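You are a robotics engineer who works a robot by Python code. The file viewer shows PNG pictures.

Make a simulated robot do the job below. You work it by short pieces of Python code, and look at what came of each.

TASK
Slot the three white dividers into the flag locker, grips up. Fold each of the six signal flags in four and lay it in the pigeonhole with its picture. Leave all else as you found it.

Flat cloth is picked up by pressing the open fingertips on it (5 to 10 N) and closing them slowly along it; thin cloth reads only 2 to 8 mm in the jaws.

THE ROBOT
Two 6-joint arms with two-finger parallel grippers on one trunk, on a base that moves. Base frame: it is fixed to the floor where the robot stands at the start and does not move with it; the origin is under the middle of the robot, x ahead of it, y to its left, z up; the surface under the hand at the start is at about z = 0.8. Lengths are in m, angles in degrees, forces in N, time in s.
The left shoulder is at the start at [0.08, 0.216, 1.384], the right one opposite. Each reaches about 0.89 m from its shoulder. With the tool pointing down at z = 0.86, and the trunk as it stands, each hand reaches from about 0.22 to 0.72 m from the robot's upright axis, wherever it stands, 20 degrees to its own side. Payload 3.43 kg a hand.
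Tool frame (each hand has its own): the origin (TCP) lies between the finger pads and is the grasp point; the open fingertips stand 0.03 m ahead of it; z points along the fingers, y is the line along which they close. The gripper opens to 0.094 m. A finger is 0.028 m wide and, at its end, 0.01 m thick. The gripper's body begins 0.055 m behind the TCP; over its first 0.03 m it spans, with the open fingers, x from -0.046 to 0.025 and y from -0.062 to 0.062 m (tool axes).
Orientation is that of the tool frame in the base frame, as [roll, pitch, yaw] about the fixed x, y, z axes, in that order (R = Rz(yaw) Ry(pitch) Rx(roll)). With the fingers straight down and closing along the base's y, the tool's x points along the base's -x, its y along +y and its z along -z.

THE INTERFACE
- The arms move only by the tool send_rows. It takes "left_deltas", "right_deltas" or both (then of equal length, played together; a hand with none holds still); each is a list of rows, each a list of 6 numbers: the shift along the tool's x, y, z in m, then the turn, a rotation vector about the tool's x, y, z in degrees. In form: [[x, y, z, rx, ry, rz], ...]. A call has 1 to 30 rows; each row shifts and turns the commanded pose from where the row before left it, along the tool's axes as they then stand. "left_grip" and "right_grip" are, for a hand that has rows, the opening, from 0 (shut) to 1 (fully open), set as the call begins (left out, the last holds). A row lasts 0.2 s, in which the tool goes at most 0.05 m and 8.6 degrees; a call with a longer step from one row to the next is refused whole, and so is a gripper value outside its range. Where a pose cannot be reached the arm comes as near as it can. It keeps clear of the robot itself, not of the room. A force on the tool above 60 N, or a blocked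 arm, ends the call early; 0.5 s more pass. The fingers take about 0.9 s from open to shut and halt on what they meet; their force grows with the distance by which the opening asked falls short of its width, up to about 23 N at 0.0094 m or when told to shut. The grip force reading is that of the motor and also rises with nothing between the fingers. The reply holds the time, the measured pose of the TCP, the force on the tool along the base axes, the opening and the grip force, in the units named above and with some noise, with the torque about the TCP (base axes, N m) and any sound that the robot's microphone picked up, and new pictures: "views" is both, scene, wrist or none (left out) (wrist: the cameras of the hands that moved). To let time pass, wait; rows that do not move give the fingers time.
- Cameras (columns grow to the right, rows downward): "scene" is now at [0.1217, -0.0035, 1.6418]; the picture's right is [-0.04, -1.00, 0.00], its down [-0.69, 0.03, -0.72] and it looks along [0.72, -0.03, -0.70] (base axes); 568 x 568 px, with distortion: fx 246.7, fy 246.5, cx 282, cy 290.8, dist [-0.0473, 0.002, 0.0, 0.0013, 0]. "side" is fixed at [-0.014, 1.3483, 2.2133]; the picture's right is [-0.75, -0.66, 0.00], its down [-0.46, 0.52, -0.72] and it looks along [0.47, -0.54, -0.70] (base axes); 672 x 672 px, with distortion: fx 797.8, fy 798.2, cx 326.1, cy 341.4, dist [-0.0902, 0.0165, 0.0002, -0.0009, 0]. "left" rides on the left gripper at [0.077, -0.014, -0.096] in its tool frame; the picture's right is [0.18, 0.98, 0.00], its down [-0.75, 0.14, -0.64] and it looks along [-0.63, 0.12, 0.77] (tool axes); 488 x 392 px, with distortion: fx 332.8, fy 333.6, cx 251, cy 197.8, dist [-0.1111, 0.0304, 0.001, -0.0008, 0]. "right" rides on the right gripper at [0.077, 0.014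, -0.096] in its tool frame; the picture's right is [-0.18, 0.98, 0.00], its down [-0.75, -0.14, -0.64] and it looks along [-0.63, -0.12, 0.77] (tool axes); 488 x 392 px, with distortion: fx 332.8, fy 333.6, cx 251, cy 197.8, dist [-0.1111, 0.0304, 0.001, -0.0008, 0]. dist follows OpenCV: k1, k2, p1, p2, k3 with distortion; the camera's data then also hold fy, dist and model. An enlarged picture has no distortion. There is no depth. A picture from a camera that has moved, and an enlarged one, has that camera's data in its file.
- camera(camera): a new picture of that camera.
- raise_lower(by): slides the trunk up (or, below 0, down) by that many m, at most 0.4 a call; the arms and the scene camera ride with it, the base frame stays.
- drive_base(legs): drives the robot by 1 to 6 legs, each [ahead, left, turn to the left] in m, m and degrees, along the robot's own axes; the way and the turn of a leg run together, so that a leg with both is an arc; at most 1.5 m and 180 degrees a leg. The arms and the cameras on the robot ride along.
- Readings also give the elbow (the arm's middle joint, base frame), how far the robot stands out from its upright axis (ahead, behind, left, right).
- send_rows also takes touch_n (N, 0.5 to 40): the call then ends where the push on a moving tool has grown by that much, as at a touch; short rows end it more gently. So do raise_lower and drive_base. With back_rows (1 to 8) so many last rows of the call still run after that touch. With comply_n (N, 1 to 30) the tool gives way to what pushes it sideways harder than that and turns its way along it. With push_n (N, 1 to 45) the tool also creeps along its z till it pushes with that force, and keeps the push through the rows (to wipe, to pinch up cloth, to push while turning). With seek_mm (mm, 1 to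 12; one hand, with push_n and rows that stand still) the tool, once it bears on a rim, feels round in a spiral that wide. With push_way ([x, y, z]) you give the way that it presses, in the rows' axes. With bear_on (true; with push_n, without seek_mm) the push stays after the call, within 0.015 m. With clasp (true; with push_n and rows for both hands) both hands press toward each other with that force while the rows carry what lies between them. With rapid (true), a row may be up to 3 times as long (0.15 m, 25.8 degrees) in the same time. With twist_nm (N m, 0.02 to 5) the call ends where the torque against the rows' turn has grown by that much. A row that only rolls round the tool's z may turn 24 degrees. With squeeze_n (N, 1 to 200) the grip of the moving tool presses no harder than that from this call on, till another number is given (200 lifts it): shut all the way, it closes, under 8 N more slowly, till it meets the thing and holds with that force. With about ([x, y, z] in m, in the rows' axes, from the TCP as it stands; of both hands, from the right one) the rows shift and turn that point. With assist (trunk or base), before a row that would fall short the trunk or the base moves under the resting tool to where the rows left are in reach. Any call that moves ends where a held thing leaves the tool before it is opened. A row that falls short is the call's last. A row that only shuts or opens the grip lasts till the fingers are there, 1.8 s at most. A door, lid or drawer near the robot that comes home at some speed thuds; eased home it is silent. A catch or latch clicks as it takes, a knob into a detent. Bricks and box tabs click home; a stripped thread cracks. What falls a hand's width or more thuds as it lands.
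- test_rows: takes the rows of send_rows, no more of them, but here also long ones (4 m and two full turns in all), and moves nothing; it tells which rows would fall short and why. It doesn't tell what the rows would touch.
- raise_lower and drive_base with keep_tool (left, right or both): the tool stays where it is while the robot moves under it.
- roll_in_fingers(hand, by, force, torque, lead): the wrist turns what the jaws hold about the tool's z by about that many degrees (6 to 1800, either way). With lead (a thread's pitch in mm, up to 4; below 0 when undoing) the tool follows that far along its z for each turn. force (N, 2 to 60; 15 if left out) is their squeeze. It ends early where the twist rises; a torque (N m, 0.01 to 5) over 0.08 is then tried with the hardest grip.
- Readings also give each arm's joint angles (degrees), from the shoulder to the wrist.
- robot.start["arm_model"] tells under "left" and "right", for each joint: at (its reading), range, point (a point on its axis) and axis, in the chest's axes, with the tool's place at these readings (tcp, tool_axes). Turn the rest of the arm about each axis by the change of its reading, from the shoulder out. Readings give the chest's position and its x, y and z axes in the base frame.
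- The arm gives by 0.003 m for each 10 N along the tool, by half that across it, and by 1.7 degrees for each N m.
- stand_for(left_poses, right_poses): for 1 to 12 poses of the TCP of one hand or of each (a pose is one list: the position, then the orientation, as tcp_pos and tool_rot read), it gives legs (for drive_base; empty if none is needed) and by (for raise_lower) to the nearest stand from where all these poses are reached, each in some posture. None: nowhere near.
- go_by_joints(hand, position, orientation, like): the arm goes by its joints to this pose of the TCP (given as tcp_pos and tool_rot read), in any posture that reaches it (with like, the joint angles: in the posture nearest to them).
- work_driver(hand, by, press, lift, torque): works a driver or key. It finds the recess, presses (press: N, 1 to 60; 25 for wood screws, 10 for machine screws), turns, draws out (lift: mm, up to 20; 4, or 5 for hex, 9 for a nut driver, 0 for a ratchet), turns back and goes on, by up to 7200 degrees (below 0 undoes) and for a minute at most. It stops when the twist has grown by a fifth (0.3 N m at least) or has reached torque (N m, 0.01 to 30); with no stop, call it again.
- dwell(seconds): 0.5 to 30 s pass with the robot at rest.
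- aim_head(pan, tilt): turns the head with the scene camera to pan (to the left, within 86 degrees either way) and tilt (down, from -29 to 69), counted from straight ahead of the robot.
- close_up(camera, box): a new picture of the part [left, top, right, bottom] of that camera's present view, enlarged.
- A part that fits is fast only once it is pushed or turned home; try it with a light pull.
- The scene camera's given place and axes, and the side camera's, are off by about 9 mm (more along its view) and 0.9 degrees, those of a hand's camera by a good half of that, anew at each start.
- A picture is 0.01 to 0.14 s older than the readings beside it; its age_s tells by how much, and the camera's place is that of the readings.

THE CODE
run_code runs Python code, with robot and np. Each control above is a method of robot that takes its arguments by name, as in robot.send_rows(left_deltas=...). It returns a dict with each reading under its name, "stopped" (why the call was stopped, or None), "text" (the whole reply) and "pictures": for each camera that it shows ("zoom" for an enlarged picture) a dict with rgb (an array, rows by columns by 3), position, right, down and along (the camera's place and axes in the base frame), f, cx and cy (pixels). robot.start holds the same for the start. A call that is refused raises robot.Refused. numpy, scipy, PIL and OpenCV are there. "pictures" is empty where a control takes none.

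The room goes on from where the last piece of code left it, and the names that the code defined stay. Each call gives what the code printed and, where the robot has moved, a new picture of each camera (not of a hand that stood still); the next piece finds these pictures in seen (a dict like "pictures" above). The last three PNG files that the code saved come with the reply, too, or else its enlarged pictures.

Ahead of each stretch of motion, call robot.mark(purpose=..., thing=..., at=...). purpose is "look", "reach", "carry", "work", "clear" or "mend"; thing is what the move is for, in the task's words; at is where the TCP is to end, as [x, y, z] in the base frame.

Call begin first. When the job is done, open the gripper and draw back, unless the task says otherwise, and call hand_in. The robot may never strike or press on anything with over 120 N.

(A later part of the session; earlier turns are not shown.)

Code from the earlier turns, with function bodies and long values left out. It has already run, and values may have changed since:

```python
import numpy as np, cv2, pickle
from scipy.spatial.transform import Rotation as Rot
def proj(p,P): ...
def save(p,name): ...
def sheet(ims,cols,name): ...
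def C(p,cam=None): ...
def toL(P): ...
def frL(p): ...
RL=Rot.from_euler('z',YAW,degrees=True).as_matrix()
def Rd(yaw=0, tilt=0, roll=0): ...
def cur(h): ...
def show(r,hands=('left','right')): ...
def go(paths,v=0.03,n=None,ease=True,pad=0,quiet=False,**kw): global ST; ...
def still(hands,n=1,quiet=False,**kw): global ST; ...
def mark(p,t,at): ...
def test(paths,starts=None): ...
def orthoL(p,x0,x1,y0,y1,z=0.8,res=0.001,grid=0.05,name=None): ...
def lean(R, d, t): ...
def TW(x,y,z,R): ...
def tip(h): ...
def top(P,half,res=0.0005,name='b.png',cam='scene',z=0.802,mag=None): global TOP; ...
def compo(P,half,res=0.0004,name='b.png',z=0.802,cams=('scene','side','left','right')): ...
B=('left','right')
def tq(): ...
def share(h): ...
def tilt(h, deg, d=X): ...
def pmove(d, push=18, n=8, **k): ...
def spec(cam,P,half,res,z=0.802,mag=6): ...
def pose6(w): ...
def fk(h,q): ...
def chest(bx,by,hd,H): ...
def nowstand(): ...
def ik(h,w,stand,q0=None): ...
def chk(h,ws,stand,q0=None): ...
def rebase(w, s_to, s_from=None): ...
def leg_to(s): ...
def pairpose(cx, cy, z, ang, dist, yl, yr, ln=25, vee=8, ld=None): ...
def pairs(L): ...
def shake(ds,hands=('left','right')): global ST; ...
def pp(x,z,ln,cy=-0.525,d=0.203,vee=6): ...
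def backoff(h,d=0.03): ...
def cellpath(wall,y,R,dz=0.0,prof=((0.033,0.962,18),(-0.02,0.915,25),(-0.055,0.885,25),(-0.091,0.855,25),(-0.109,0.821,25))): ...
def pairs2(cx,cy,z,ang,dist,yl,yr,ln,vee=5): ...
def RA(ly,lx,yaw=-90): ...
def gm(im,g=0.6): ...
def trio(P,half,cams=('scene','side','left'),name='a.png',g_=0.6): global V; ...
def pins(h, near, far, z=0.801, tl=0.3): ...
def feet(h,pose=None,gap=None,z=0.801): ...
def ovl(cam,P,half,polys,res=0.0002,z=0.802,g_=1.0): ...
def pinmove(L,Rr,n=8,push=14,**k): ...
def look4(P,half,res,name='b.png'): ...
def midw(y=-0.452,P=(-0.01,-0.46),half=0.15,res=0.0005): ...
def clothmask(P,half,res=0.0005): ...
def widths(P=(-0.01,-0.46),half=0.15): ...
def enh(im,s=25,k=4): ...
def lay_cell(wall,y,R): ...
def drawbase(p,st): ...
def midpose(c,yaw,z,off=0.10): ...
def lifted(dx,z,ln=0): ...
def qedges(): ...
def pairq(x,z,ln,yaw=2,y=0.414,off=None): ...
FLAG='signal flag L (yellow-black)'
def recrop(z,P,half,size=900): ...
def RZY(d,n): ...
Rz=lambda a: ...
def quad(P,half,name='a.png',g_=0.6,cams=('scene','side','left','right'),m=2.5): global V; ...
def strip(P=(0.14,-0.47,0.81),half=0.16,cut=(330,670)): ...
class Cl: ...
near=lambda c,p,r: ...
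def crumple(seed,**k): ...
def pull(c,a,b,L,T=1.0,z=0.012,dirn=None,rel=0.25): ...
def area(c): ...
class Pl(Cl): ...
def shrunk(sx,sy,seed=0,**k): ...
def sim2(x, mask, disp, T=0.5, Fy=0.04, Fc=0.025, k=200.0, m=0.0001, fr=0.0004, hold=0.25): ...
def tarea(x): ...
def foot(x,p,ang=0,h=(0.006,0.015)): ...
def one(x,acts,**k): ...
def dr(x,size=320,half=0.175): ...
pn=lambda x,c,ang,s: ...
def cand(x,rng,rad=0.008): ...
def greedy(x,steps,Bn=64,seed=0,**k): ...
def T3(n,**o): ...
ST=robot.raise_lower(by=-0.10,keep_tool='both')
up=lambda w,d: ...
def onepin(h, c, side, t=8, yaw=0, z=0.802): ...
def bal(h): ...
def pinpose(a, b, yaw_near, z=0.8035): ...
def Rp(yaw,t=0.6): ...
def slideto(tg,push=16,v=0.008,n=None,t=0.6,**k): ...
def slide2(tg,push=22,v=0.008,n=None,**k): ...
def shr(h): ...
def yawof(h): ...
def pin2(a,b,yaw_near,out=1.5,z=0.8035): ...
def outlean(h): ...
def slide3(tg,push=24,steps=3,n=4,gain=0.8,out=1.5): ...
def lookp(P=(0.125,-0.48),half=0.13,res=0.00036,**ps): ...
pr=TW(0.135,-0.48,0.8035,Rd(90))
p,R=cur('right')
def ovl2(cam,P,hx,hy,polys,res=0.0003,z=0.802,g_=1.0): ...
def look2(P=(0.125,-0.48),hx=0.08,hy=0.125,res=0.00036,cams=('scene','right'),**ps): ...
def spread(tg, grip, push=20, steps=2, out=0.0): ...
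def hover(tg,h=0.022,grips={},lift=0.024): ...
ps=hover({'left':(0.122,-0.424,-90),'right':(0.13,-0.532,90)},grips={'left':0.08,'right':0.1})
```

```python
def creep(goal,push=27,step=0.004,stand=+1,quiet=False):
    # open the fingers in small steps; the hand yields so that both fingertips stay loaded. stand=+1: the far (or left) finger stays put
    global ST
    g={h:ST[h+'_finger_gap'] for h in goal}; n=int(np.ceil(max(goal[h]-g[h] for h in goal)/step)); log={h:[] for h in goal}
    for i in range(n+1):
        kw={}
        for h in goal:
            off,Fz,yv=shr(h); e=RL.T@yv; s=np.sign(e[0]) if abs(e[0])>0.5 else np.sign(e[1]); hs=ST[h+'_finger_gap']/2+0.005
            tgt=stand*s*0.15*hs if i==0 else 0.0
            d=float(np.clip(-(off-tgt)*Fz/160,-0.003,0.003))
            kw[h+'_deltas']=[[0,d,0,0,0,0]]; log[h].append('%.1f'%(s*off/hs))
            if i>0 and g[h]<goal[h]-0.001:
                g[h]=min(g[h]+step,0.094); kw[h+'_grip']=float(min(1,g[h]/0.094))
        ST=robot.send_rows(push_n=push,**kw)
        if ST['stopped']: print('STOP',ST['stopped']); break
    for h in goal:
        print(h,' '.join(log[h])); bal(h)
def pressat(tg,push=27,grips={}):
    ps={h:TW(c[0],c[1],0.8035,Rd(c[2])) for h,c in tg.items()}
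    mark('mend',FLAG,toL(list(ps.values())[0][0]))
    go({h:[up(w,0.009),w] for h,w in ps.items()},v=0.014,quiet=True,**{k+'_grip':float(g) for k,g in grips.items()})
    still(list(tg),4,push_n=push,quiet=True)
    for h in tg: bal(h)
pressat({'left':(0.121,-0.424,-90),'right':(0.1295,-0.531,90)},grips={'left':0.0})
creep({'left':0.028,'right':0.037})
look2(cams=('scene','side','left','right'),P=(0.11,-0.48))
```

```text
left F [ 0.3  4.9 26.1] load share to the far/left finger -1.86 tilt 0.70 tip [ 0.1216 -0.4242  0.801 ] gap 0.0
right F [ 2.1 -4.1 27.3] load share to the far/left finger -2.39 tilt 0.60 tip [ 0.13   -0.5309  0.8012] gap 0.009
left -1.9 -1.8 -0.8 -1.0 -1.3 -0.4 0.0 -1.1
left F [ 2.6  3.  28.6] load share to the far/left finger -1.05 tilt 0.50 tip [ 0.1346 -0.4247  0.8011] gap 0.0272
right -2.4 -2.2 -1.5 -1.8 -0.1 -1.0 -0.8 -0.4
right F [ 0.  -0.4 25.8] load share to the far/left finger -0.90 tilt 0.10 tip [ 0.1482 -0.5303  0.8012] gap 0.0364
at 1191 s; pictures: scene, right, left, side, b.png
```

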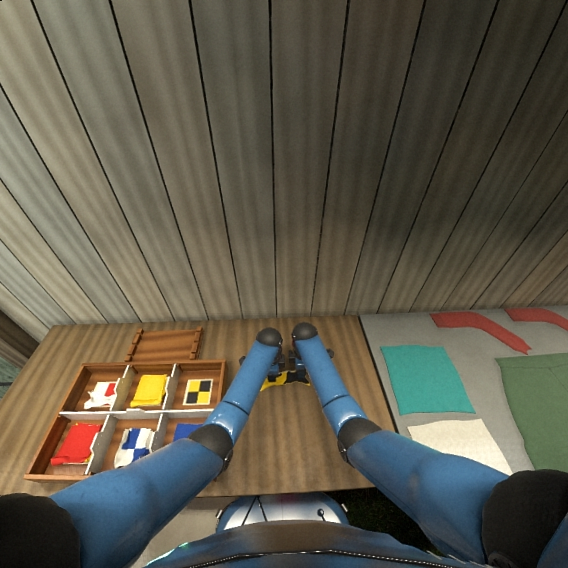

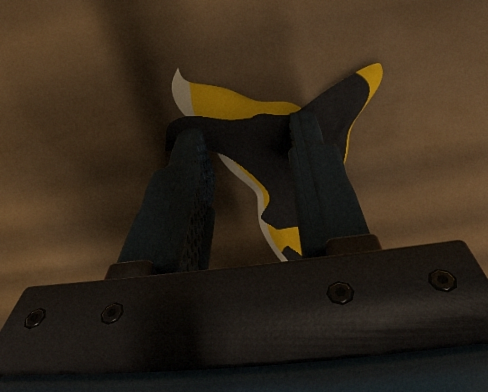

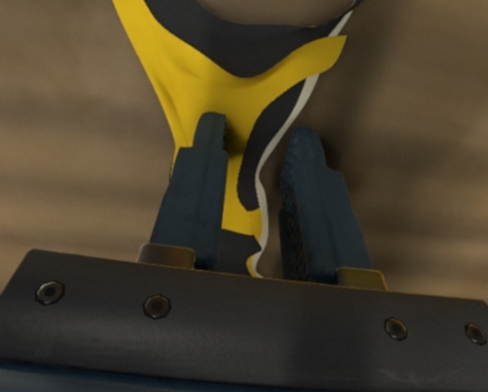

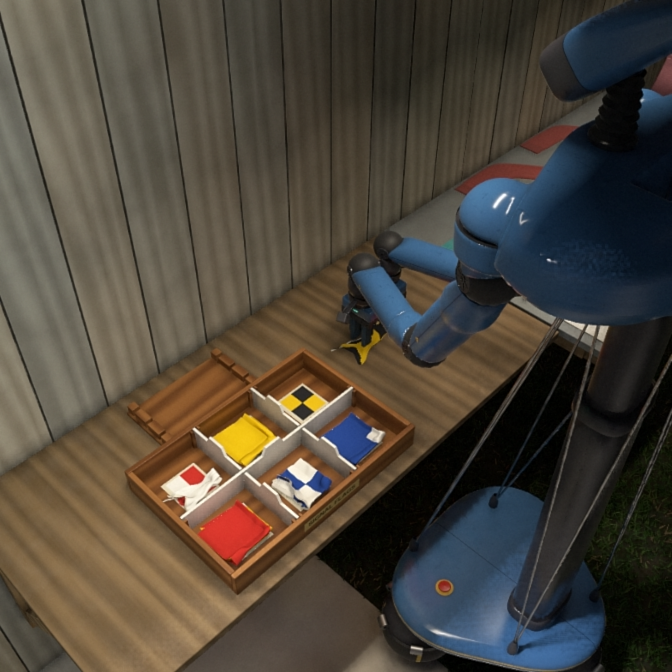

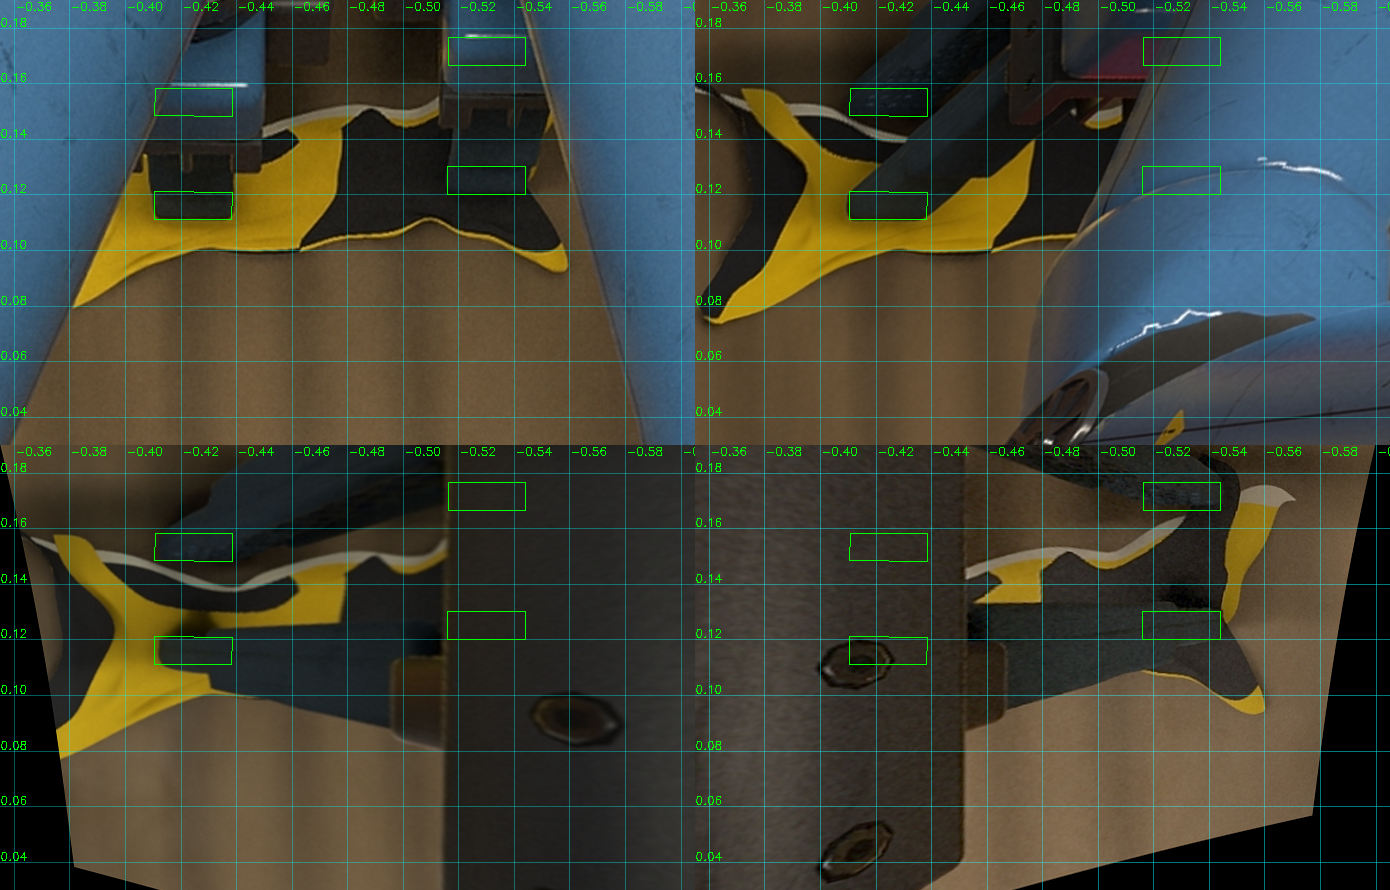

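```python
c0=np.array([0.1205,-0.477]); c1=np.array([0.04,-0.475])
def rigid(h,f,ang=45):
    p,R=cur(h); q=toL(p); a=np.radians(ang*f); M=np.array([[np.cos(a),-np.sin(a)],[np.sin(a),np.cos(a)]])
    xy=c0+(c1-c0)*f+M@(q[:2]-c0)*(1+0.03*f)
    return (np.array([*frL([xy[0],xy[1],0])[:2],p[2]]),Rot.from_euler('z',ang*f,degrees=True).as_matrix()@R)
w={h:[rigid(h,f) for f in(0.25,0.5,0.75,1.0)] for h in B}
r=test(w)
st=nowstand()
for h in B: chk(h,[w[h][-1]],st,np.array(ST[h+'_joint angles']))
```

```text
every row is in reach
left [ 0.012 -0.427  0.831] J [-31.   4.  92.  -0. -96. -14.] err 0.000 0.0 elbow [-0.26 -0.26  1.04]
right [ 0.099 -0.494  0.831] J [ -22.   15.   78.    0.  -93. -113.] err 0.000 0.0 elbow [-0.2  -0.61  1.06]
at 1191 s; pictures: scene, side
```

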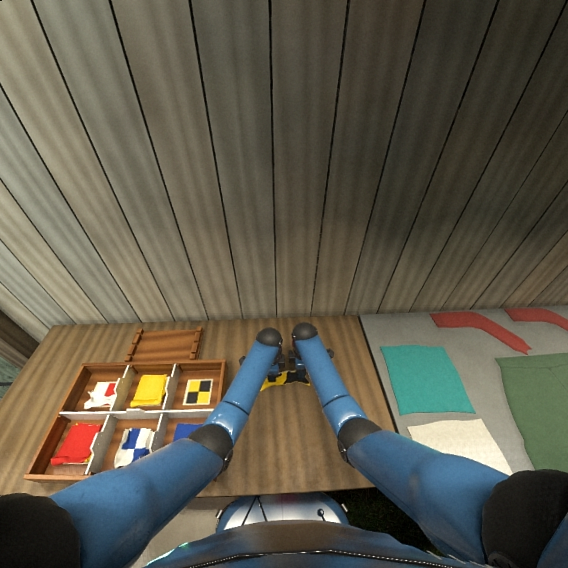

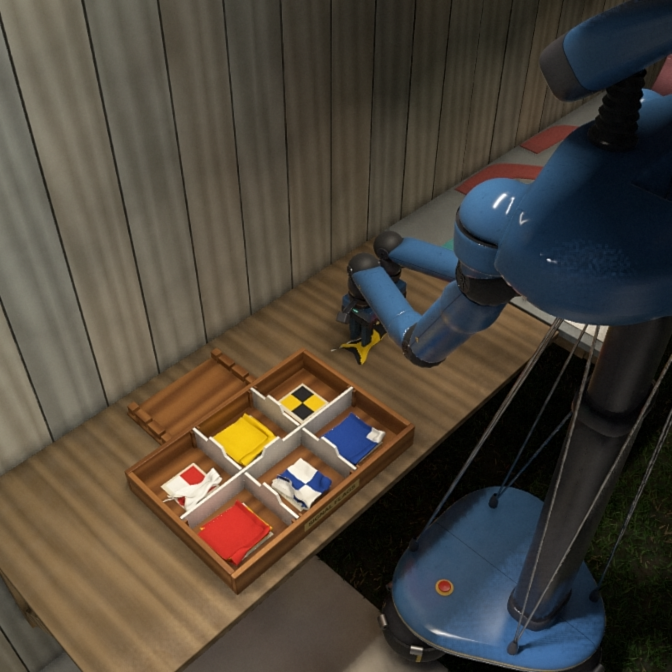

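```python
mark('mend',FLAG,toL(w['left'][-1][0]))
go(w,n=18,push_n=18,quiet=True); bal('left'); bal('right'); print(ST['stopped'])
look2(cams=('scene','side','left','right'),P=(0.04,-0.475),hx=0.12,hy=0.12)
```

```text
left F [ 7.4  1.6 18.7] load share to the far/left finger -1.77 tilt 0.20 tip [ 0.0124 -0.428   0.8011] gap 0.0268
right F [ 5.5 -1.3 18.6] load share to the far/left finger -1.57 tilt -0.10 tip [ 0.1021 -0.4945  0.8012] gap 0.0368
None
at 1195 s; pictures: scene, right, left, side, b.png
```

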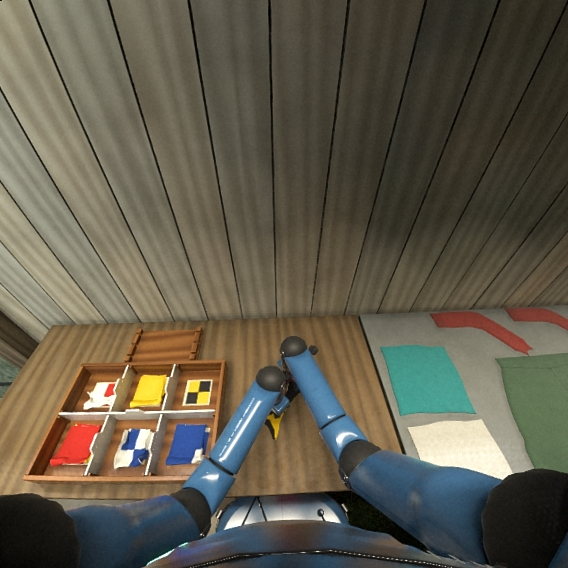

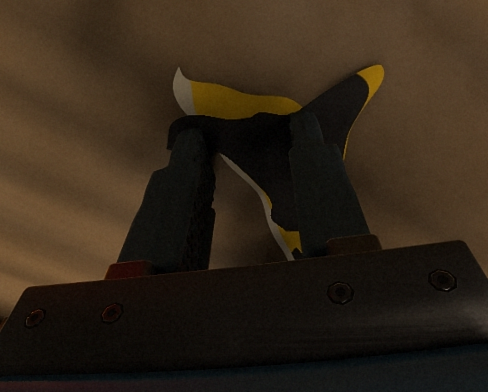

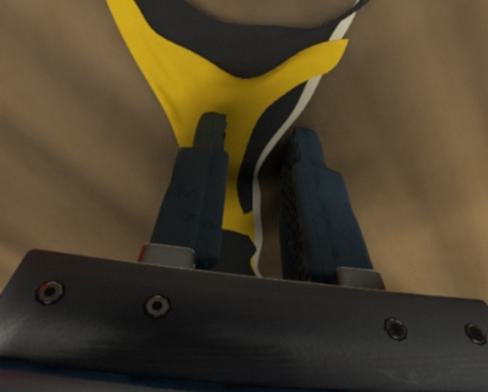

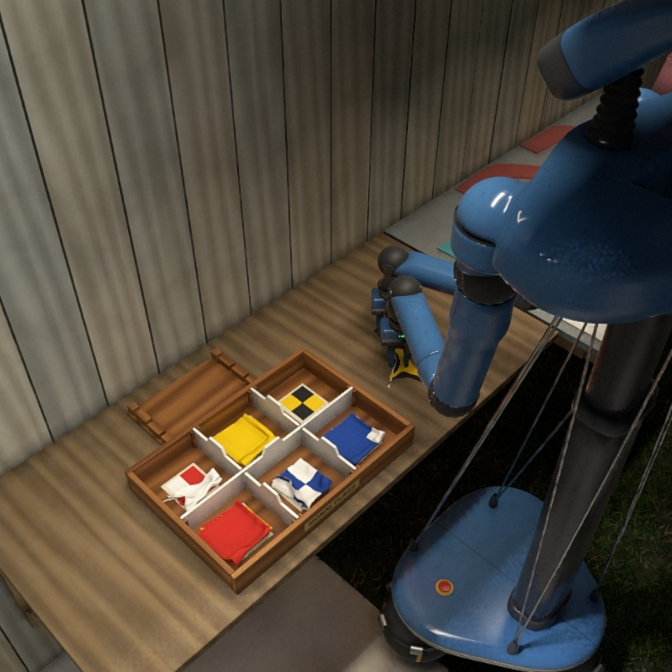

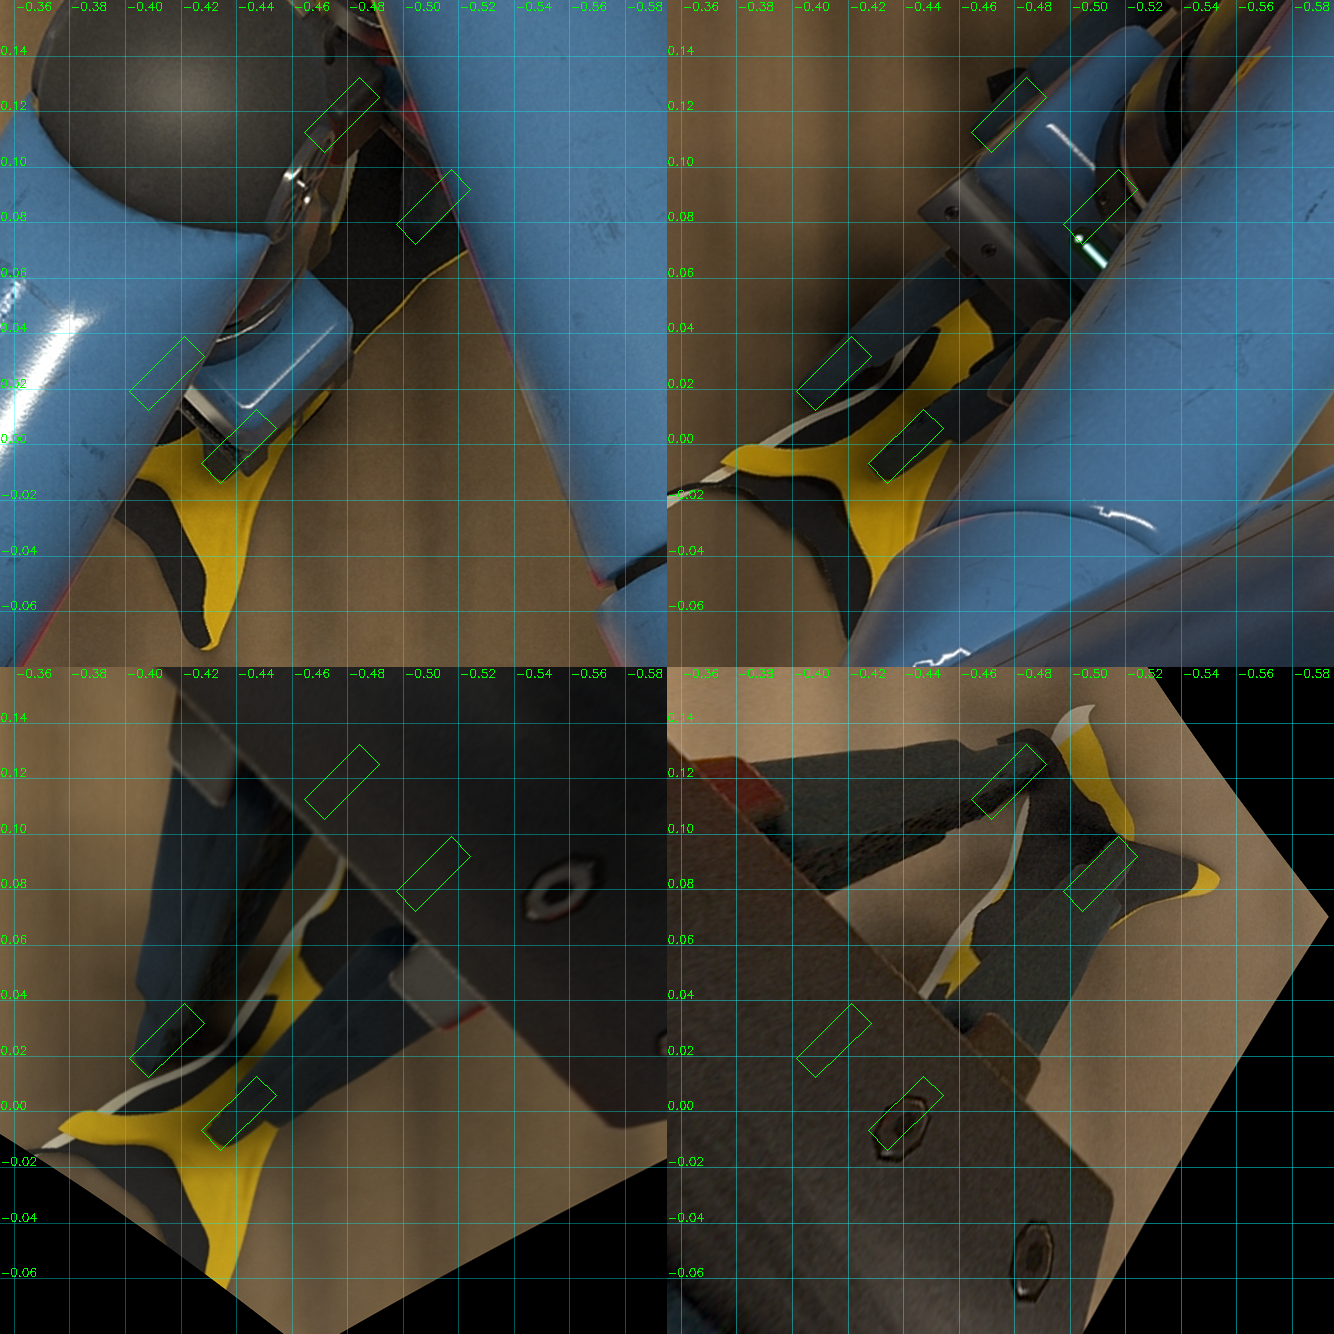

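```python
O=np.array([0.04,-0.475]); eu=np.array([1,1])/2**.5; ev=np.array([-1,1])/2**.5
def UV(u,v): return O+u*eu+v*ev
def toUV(p): q=np.array(p[:2])-O; return np.array([q@eu,q@ev])
def oF(cam,polys=(),ur=(-0.08,0.08),vr=(-0.125,0.125),res=0.00036,z=0.802,g_=1.0):
    c=UV(np.mean(ur),np.mean(vr))
    zp=top(c,max(ur[1]-ur[0],vr[1]-vr[0])*0.62,res,None,cam,z) if cam in('scene','side') else C(robot.camera(camera=cam)['pictures'][cam],cam)
    us=np.arange(ur[1],ur[0],-res); vs=np.arange(vr[1],vr[0],-res); Vv,Uu=np.meshgrid(vs,us)
    L=np.stack([O[0]+Uu*eu[0]+Vv*ev[0],O[1]+Uu*eu[1]+Vv*ev[1],np.full_like(Uu,z)],-1).reshape(-1,3)
    uv=proj(zp,(RL@L.T).T+frL([0,0,0])).astype(np.float32).reshape(len(us),len(vs),2)
    im=cv2.remap(zp['rgb'],uv[...,0],uv[...,1],cv2.INTER_CUBIC)
    if g_!=1: im=gm(im,g_)
    im=np.ascontiguousarray(im); ov=im.copy()
    for k in np.arange(np.ceil(ur[0]/0.02),ur[1]/0.02+1e-6):
        y=int((ur[1]-k*0.02)/res); cv2.line(ov,(0,y),(im.shape[1],y),(0,255,255),1); cv2.putText(im,'%d'%(k*20),(2,y-2),0,0.4,(0,255,0)); cv2.putText(ov,'%d'%(k*20),(2,y-2),0,0.4,(0,255,0))
    for k in np.arange(np.ceil(vr[0]/0.02),vr[1]/0.02+1e-6):
        x=int((vr[1]-k*0.02)/res); cv2.line(ov,(x,0),(x,im.shape[0]),(0,255,255),1); cv2.putText(im,'%d'%(k*20),(x+2,12),0,0.4,(0,255,0)); cv2.putText(ov,'%d'%(k*20),(x+2,12),0,0.4,(0,255,0))
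    im=cv2.addWeighted(im,0.7,ov,0.3,0)
    for q in polys:
        t=np.array([toUV(x) for x in q]); cv2.polylines(im,[np.stack([(vr[1]-t[:,1])/res,(ur[1]-t[:,0])/res],1).astype(np.int32)],True,(0,255,0),1)
    return im
def lookF(cams=('scene','side','left','right'),ps={},**k):
    pol=sum([feet(h,ps.get(h)) for h in B],[])
    sheet([oF(c,pol,g_=(0.65 if c=='right' else 0.85),**k) for c in cams],2,'b.png')
def edgepin(h,p,d,t=0.0,z=0.8035):
    # inner fingertip of the fully open hand at p (u,v); the hand stands to side d (u,v); t raises the outer finger
    d=np.array(d,float); d/=np.linalg.norm(d); dl=d[0]*eu+d[1]*ev
    y=np.degrees(np.arctan2(dl[1],dl[0]))-90; y+=180*np.round((yawof(h)-y)/180)
    R=lean(Rd(y),dl,t); yv=RL.T@R[:,1]; yv*=np.sign(yv[:2]@dl)
    return TW(*(np.array([*UV(*p),z])+0.052*yv),R)
for h in B: print(h,toUV(tip(h)),yawof(h))
a=edgepin('left',(0.035,0.035),(1,0)); b=edgepin('right',(-0.02,0.035),(-1,0))
a0=edgepin('left',(0.035,0.05),(1,0)); b0=edgepin('right',(-0.025,-0.062),(-1,0))
w={'left':[up(a0,0.03),up(a,0.03)],'right':[up(b0,0.03),up(b,0.03)]}
r=test(w)
for h in B: chk(h,w[h],nowstand(),np.array(ST[h+'_joint angles']))
```

```text
left [0.0137 0.0528] -45.282148114726205
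right [ 0.0301 -0.0577] -225.18511513449081
every row is in reach
left [ 0.066 -0.378  0.863] J [ -21.    8.   93.   -0. -101.  -23.] err 0.000 0.0 elbow [-0.23 -0.26  1.04]
left [ 0.077 -0.389  0.863] J [ -22.   11.   90.   -0. -101.  -22.] err 0.000 0.0 elbow [-0.22 -0.27  1.05]
right [ 0.029 -0.573  0.863] J [ -14.    0.  103.    0. -103. -121.] err 0.000 0.0 elbow [-0.28 -0.65  1.03]
right [-0.036 -0.501  0.863] J [ -30.   -5.  109.    0. -103. -106.] err 0.000 0.0 elbow [-0.31 -0.66  1.03]
at 1195 s; pictures: scene, side
```

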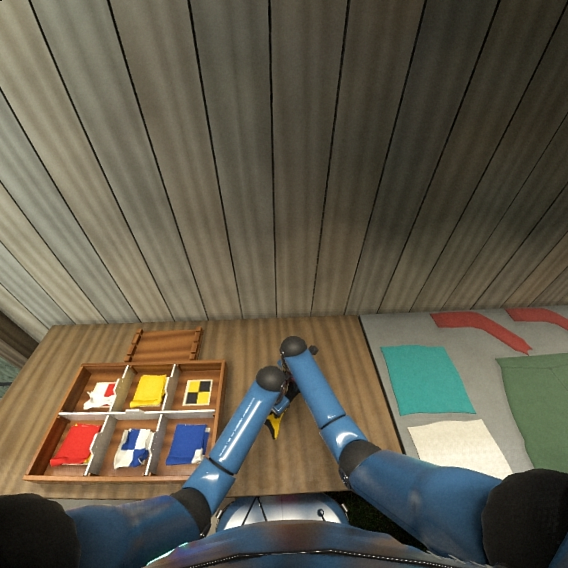

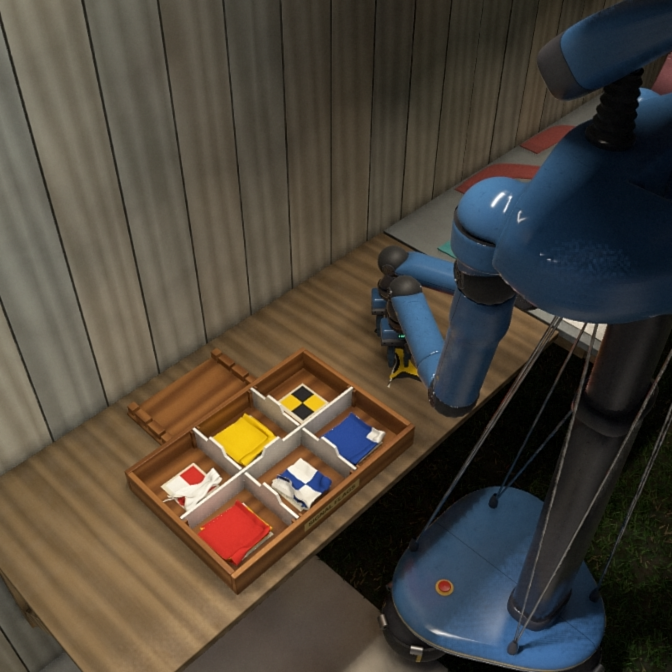

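```python
mark('mend',FLAG,toL(w['left'][-1][0]))
go({k:[(cur(k)[0]+np.array([0,0,0.028]),cur(k)[1])] for k in B},v=0.016,quiet=True)
go({h:[w[h][0]] for h in B},v=0.025,left_grip=1,right_grip=1,quiet=True); print(ST['stopped'])
go({h:[w[h][1]] for h in B},v=0.025,quiet=True); show(ST)
lookF(ps={'left':a,'right':b})
```

```text
None
t=1198.9 stop=None H=1.396 base=[0.3746, 0.2048, -3.5]
 left L=[ 0.0769 -0.3891  0.8637] rot=[-180.0, 0.0, 131.5] F=[-1.1, 3.9, -1.0] gap=0.0940 gf=0.0 J=[-22.3, 10.2, 0.0, 90.6, 0.0, -100.8, -22.7]
 right L=[-0.0359 -0.5005  0.8628] rot=[-179.9, -0.1, -48.3] F=[1.6, -0.8, -1.0] gap=0.0940 gf=0.0 J=[-30.2, -5.8, 0.0, 109.0, -0.1, -103.0, -105.0]
left joints allow a turn about the tool's z of: [150.0, -190.0]
right joints allow a turn about the tool's z of: [270.0, -60.0]
at 1199 s; pictures: scene, right, left, side, b.png
```

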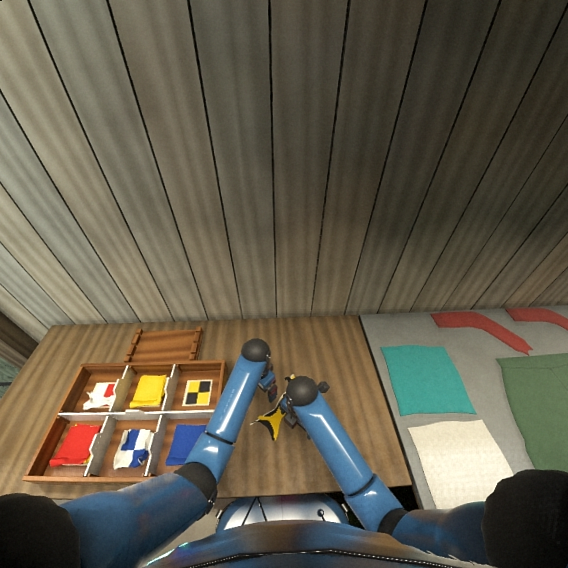

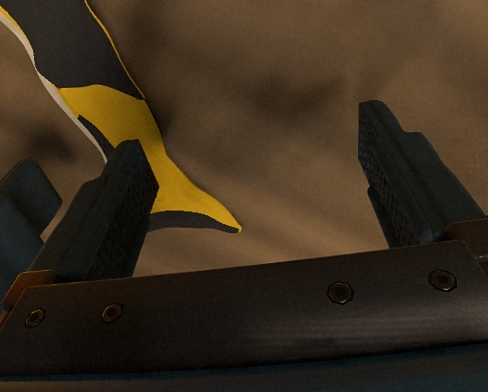

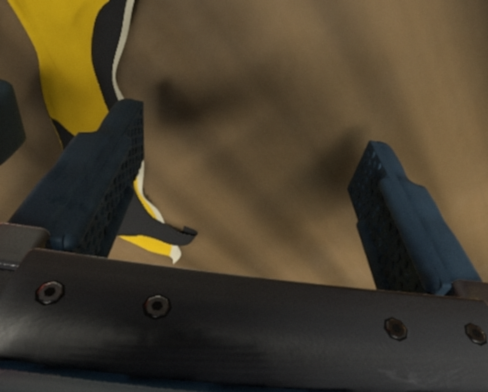

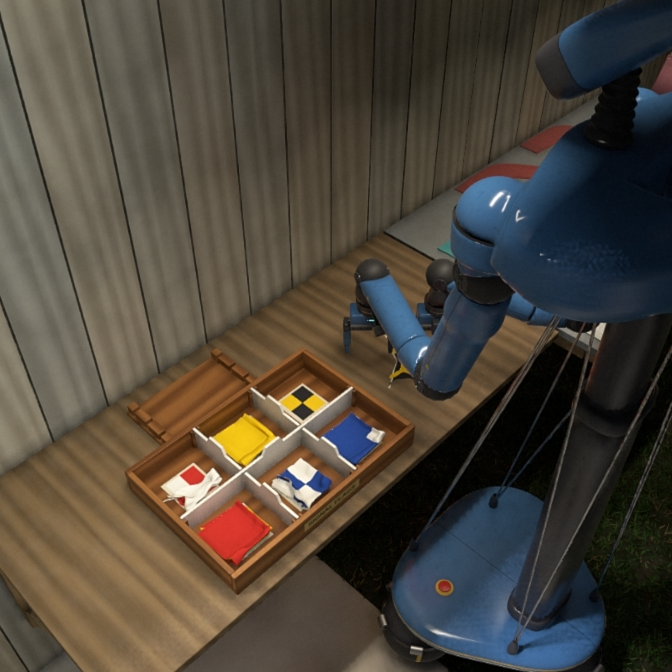

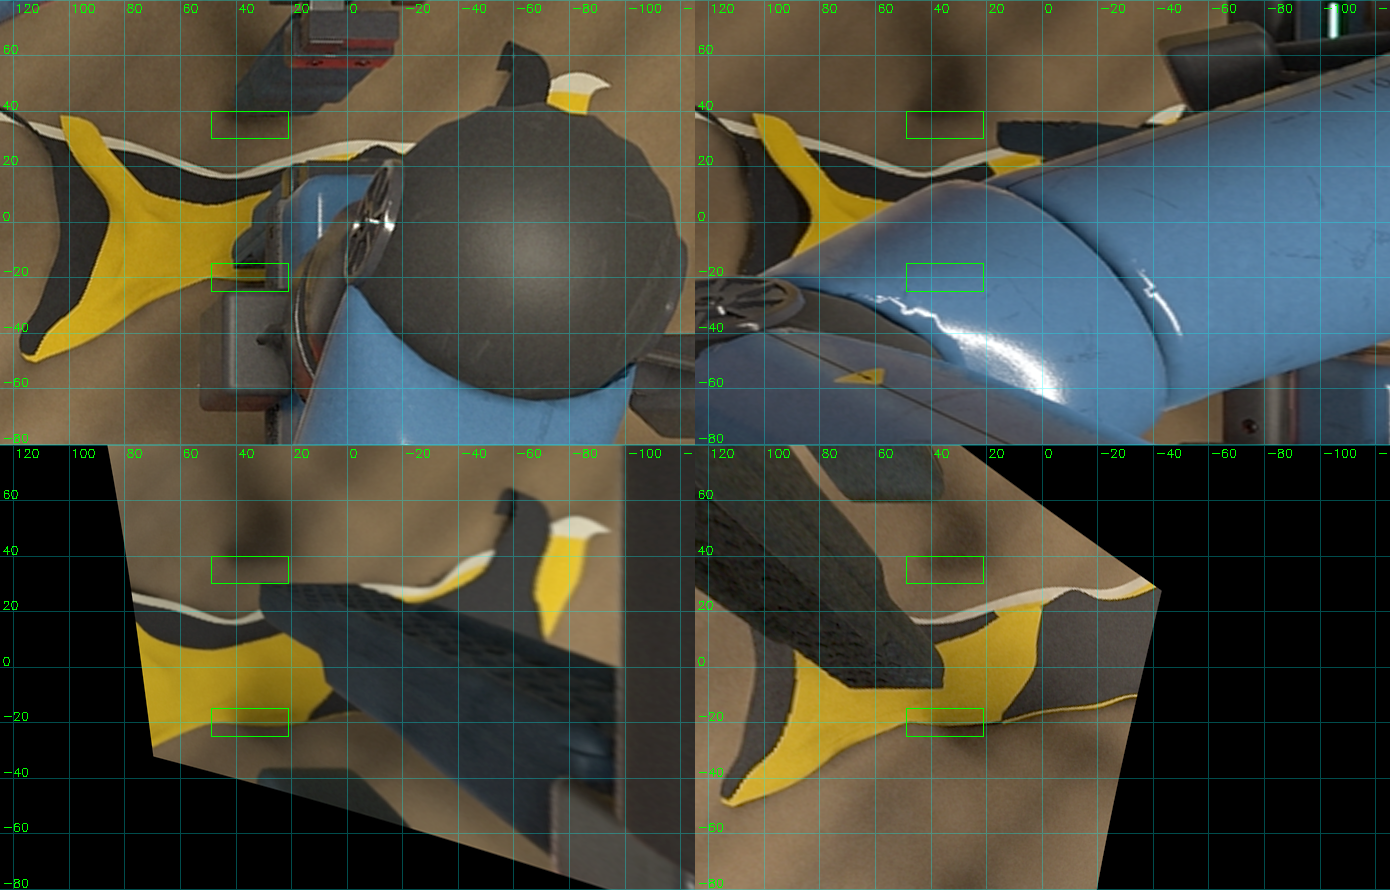

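```python
ims=[]
for z in (0.918,0.935,0.955):
    ims.append(oF('scene',(),ur=(-0.06,0.08),vr=(-0.04,0.11),res=0.0003,z=z,g_=0.6))
c=UV(0.0075,0.035)
quad([c[0],c[1],0.93],0.09,cams=('scene','side'))
sheet(ims,3,'b.png')
print([ (h,toUV(toL(cur(h)[0]))) for h in B])
```

```text
[('left', array([0.0868, 0.0346])), ('right', array([-0.0717,  0.0356]))]
at 1199 s; pictures: a.png, b.png
```

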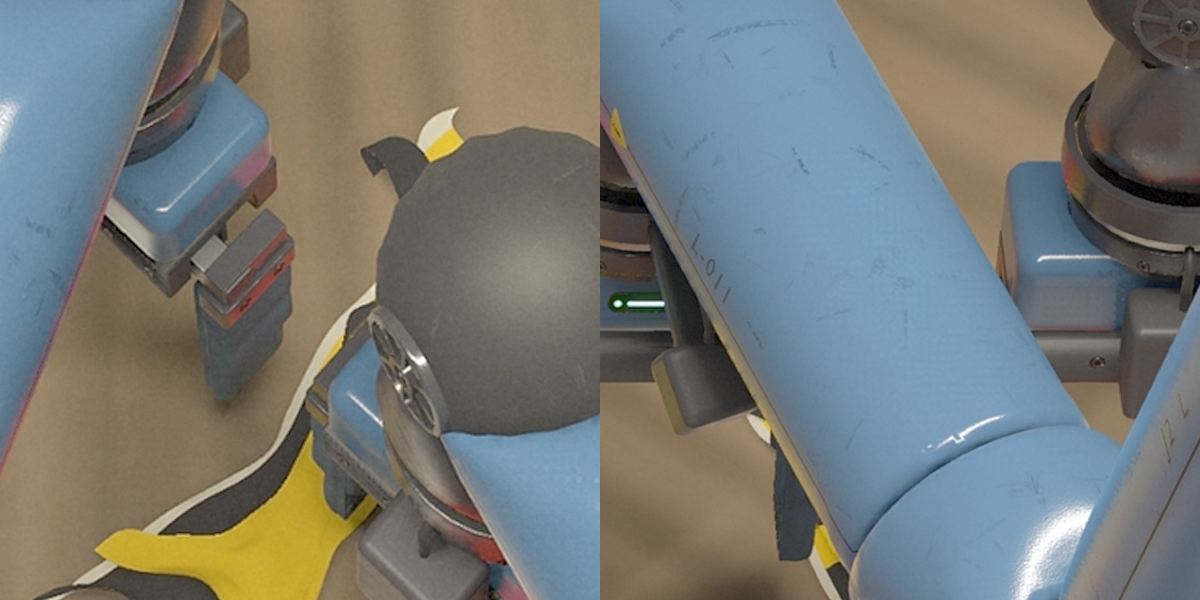

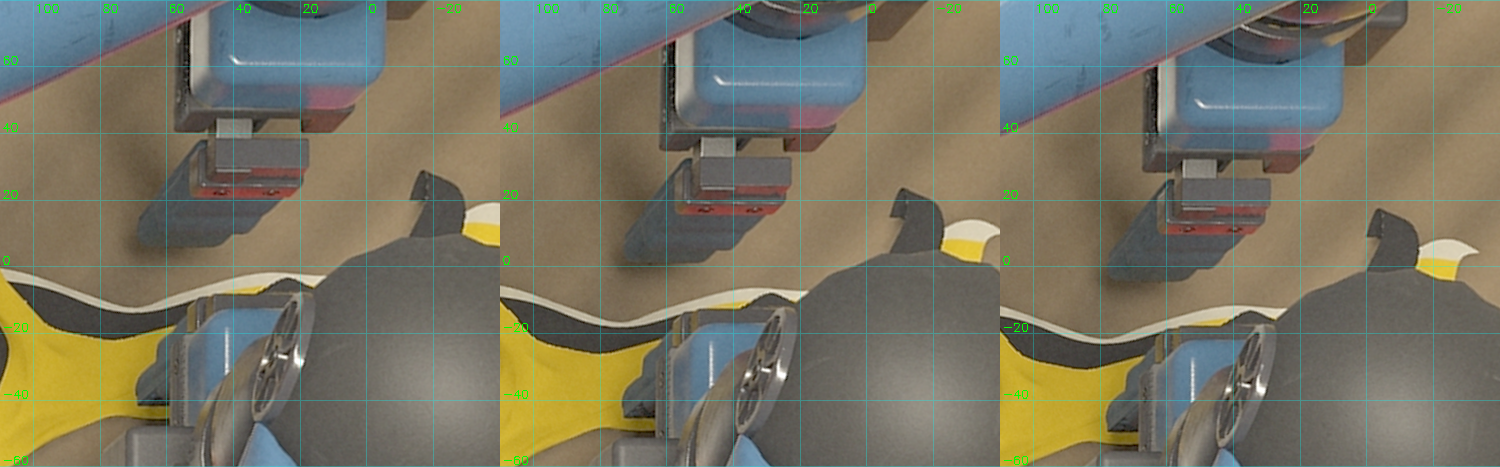

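```python
def place2(pa,pb,h=0.018,d=None):
    # hover: left inner fingertip over pa, right one over pb (u,v)
    pa=np.array(pa,float); pb=np.array(pb,float); d=pa-pb if d is None else np.array(d,float); d=d/np.linalg.norm(d)
    assert (pa-pb)@d>=0.0279
    return {'left':edgepin('left',pa,d),'right':edgepin('right',pb,-d)},d
def pull2(pa,pb,da,db,push=20,t=2.5,d=None,n=None):
    ps,d=place2(pa,pb,d=d); mark('mend',FLAG,toL(ps['left'][0]))
    go({h:[up(w,0.016),up(w,0.008),w] for h,w in ps.items()},v=0.014,quiet=True)
    if ST['stopped']: print('STOP',ST['stopped']); return
    still(B,4,push_n=push,quiet=True)
    more(da,db,push,t,d,n)
def more(da,db,push=20,t=0.0,d=(1,0),n=None):
    w={}; d=np.array(d,float)
    for h,m,s in(('left',da,1),('right',db,-1)):
        p,R=cur(h); dl=s*(d[0]*eu+d[1]*ev); yv=R[:,1]*np.sign((RL.T@R[:,1])[:2]@dl)
        pin=p+0.03*R[:,2]-0.052*yv; m=m*s*d if np.isscalar(m) else np.array(m,float); mv=RL@np.array([*(m[0]*eu+m[1]*ev),0])
        w[h]=[]
        for f,tt in((0.3,0.7),(1,1)):
            Rn=lean(R,dl,t*tt); w[h].append((pin+f*mv+Rn@R.T@(p-pin),Rn))
    L=max(np.linalg.norm(w[h][-1][0]-cur(h)[0]) for h in B)
    go(w,n=n or max(4,int(L/0.004)),push_n=push,quiet=True)
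    for h in B: bal(h)
    print('pins',[ (toUV(tip(h))-s*0.052*d).round(4) for h,s in(('left',1),('right',-1))],ST['stopped'])
ps,d=place2((0.0175,0.004),(-0.0115,0.004))
mark('mend',FLAG,toL(ps['left'][0]))
go({h:[up(w,0.02)] for h,w in ps.items()},v=0.01,quiet=True,touch_n=8); show(ST)
c=UV(0.003,0.004)
ims=[oF('scene',(),ur=(-0.05,0.05),vr=(-0.06,0.06),res=0.0002,z=0.908,g_=0.6)]
save(ims[0],'a.png')
lookF(ps=ps,cams=('left','right'))
```

```text
t=1200.9 stop=None H=1.396 base=[0.3746, 0.2048, -3.5]
 left L=[ 0.0868 -0.4228  0.8534] rot=[180.0, 0.0, 132.0] F=[-1.3, 1.4, -2.3] gap=0.0940 gf=0.0 J=[-25.9, 13.9, 0.0, 83.8, 0.0, -97.7, -18.6]
 right L=[-0.0074 -0.5173  0.8532] rot=[179.7, -0.3, -48.4] F=[0.5, 0.3, 1.9] gap=0.0940 gf=0.0 J=[-25.4, -2.9, 0.0, 104.3, -0.3, -101.5, -109.8]
left joints allow a turn about the tool's z of: [150.0, -190.0]
right joints allow a turn about the tool's z of: [280.0, -60.0]
at 1201 s; pictures: scene, right, left, side, a.png, b.png
```

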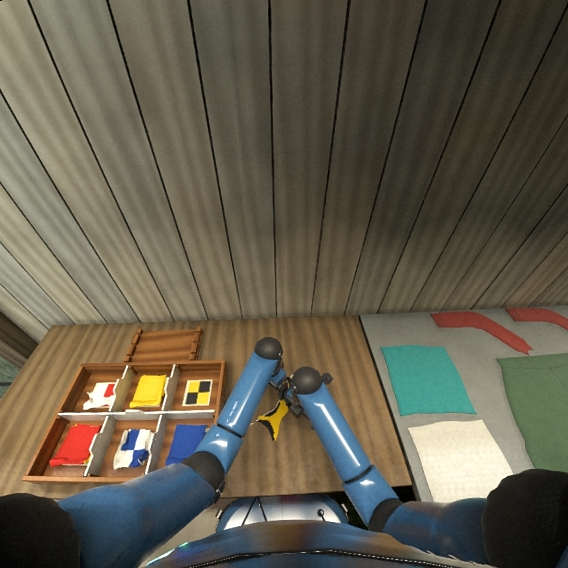

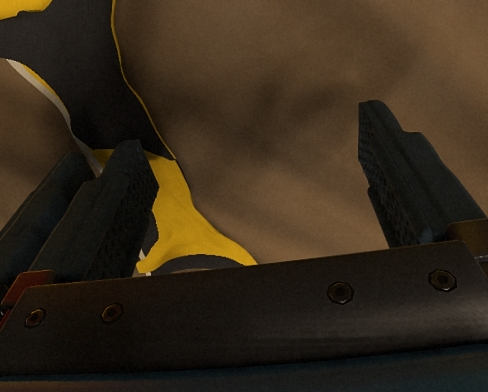

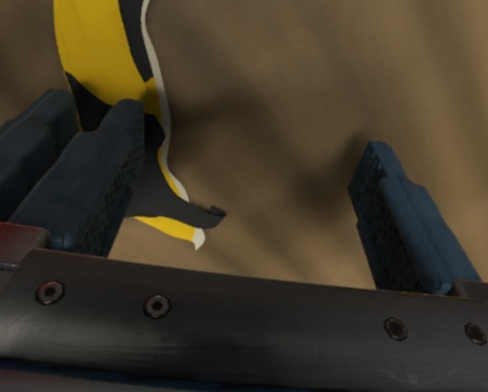

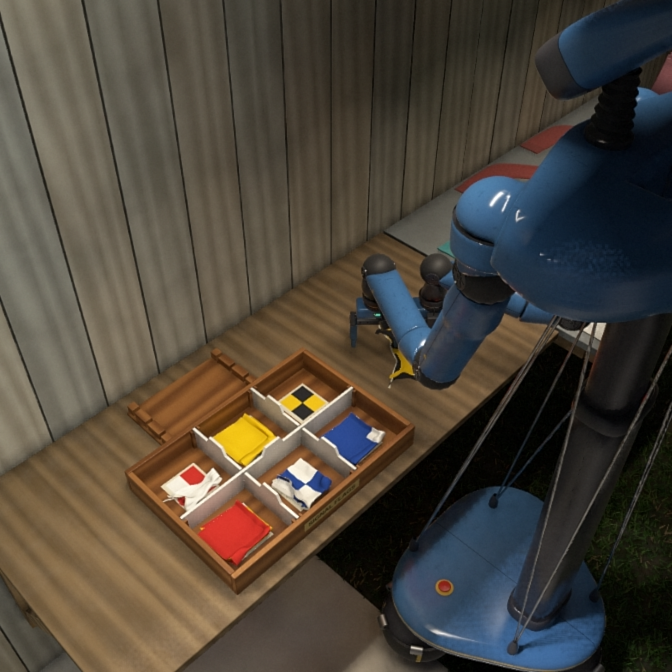

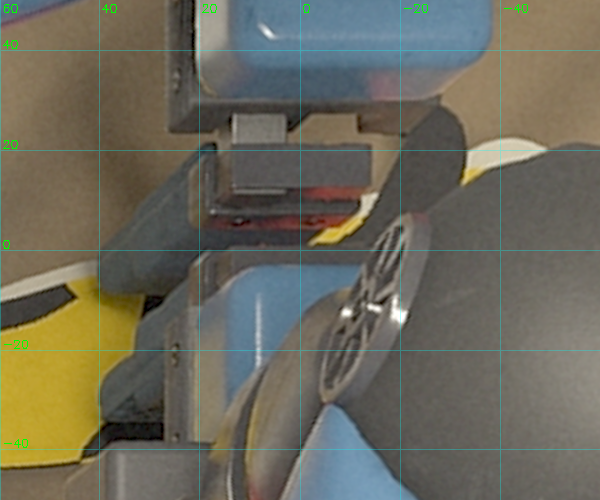

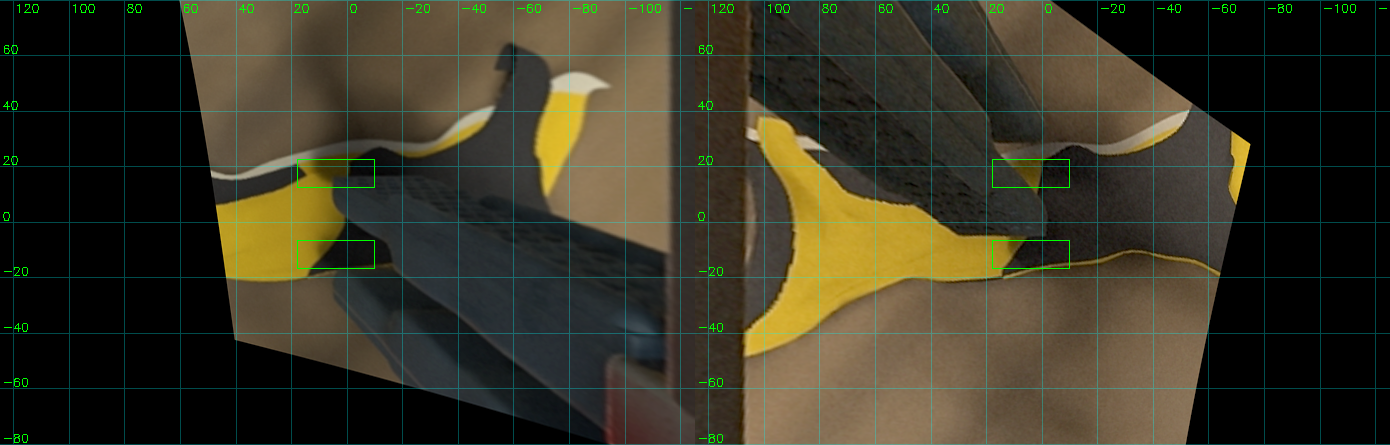

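```python
go({h:[up(w,0.008),w] for h,w in ps.items()},v=0.012,quiet=True)
still(B,4,push_n=20,quiet=True); bal('left'); bal('right')
more(0.024,0.024,20,2.5,d)
lookF()
```

```text
left F [-0.8  5.1 22.3] load share to the far/left finger -0.75 tilt -0.60 tip [ 0.0857 -0.4235  0.8004] gap 0.0932
right F [ 0.8 -5.7 20.9] load share to the far/left finger -0.15 tilt 0.70 tip [-0.0078 -0.5164  0.8006] gap 0.0936
left F [-8.  -6.3 20. ] load share to the far/left finger -0.75 tilt 0.10 tip [ 0.0992 -0.4109  0.8011] gap 0.094
right F [ 6.2  7.7 18.2] load share to the far/left finger 0.56 tilt 0.50 tip [-0.0208 -0.5297  0.8006] gap 0.094
pins [array([0.0352, 0.0035]), array([-0.0297,  0.0043])] None
at 1205 s; pictures: scene, right, left, side, b.png
```

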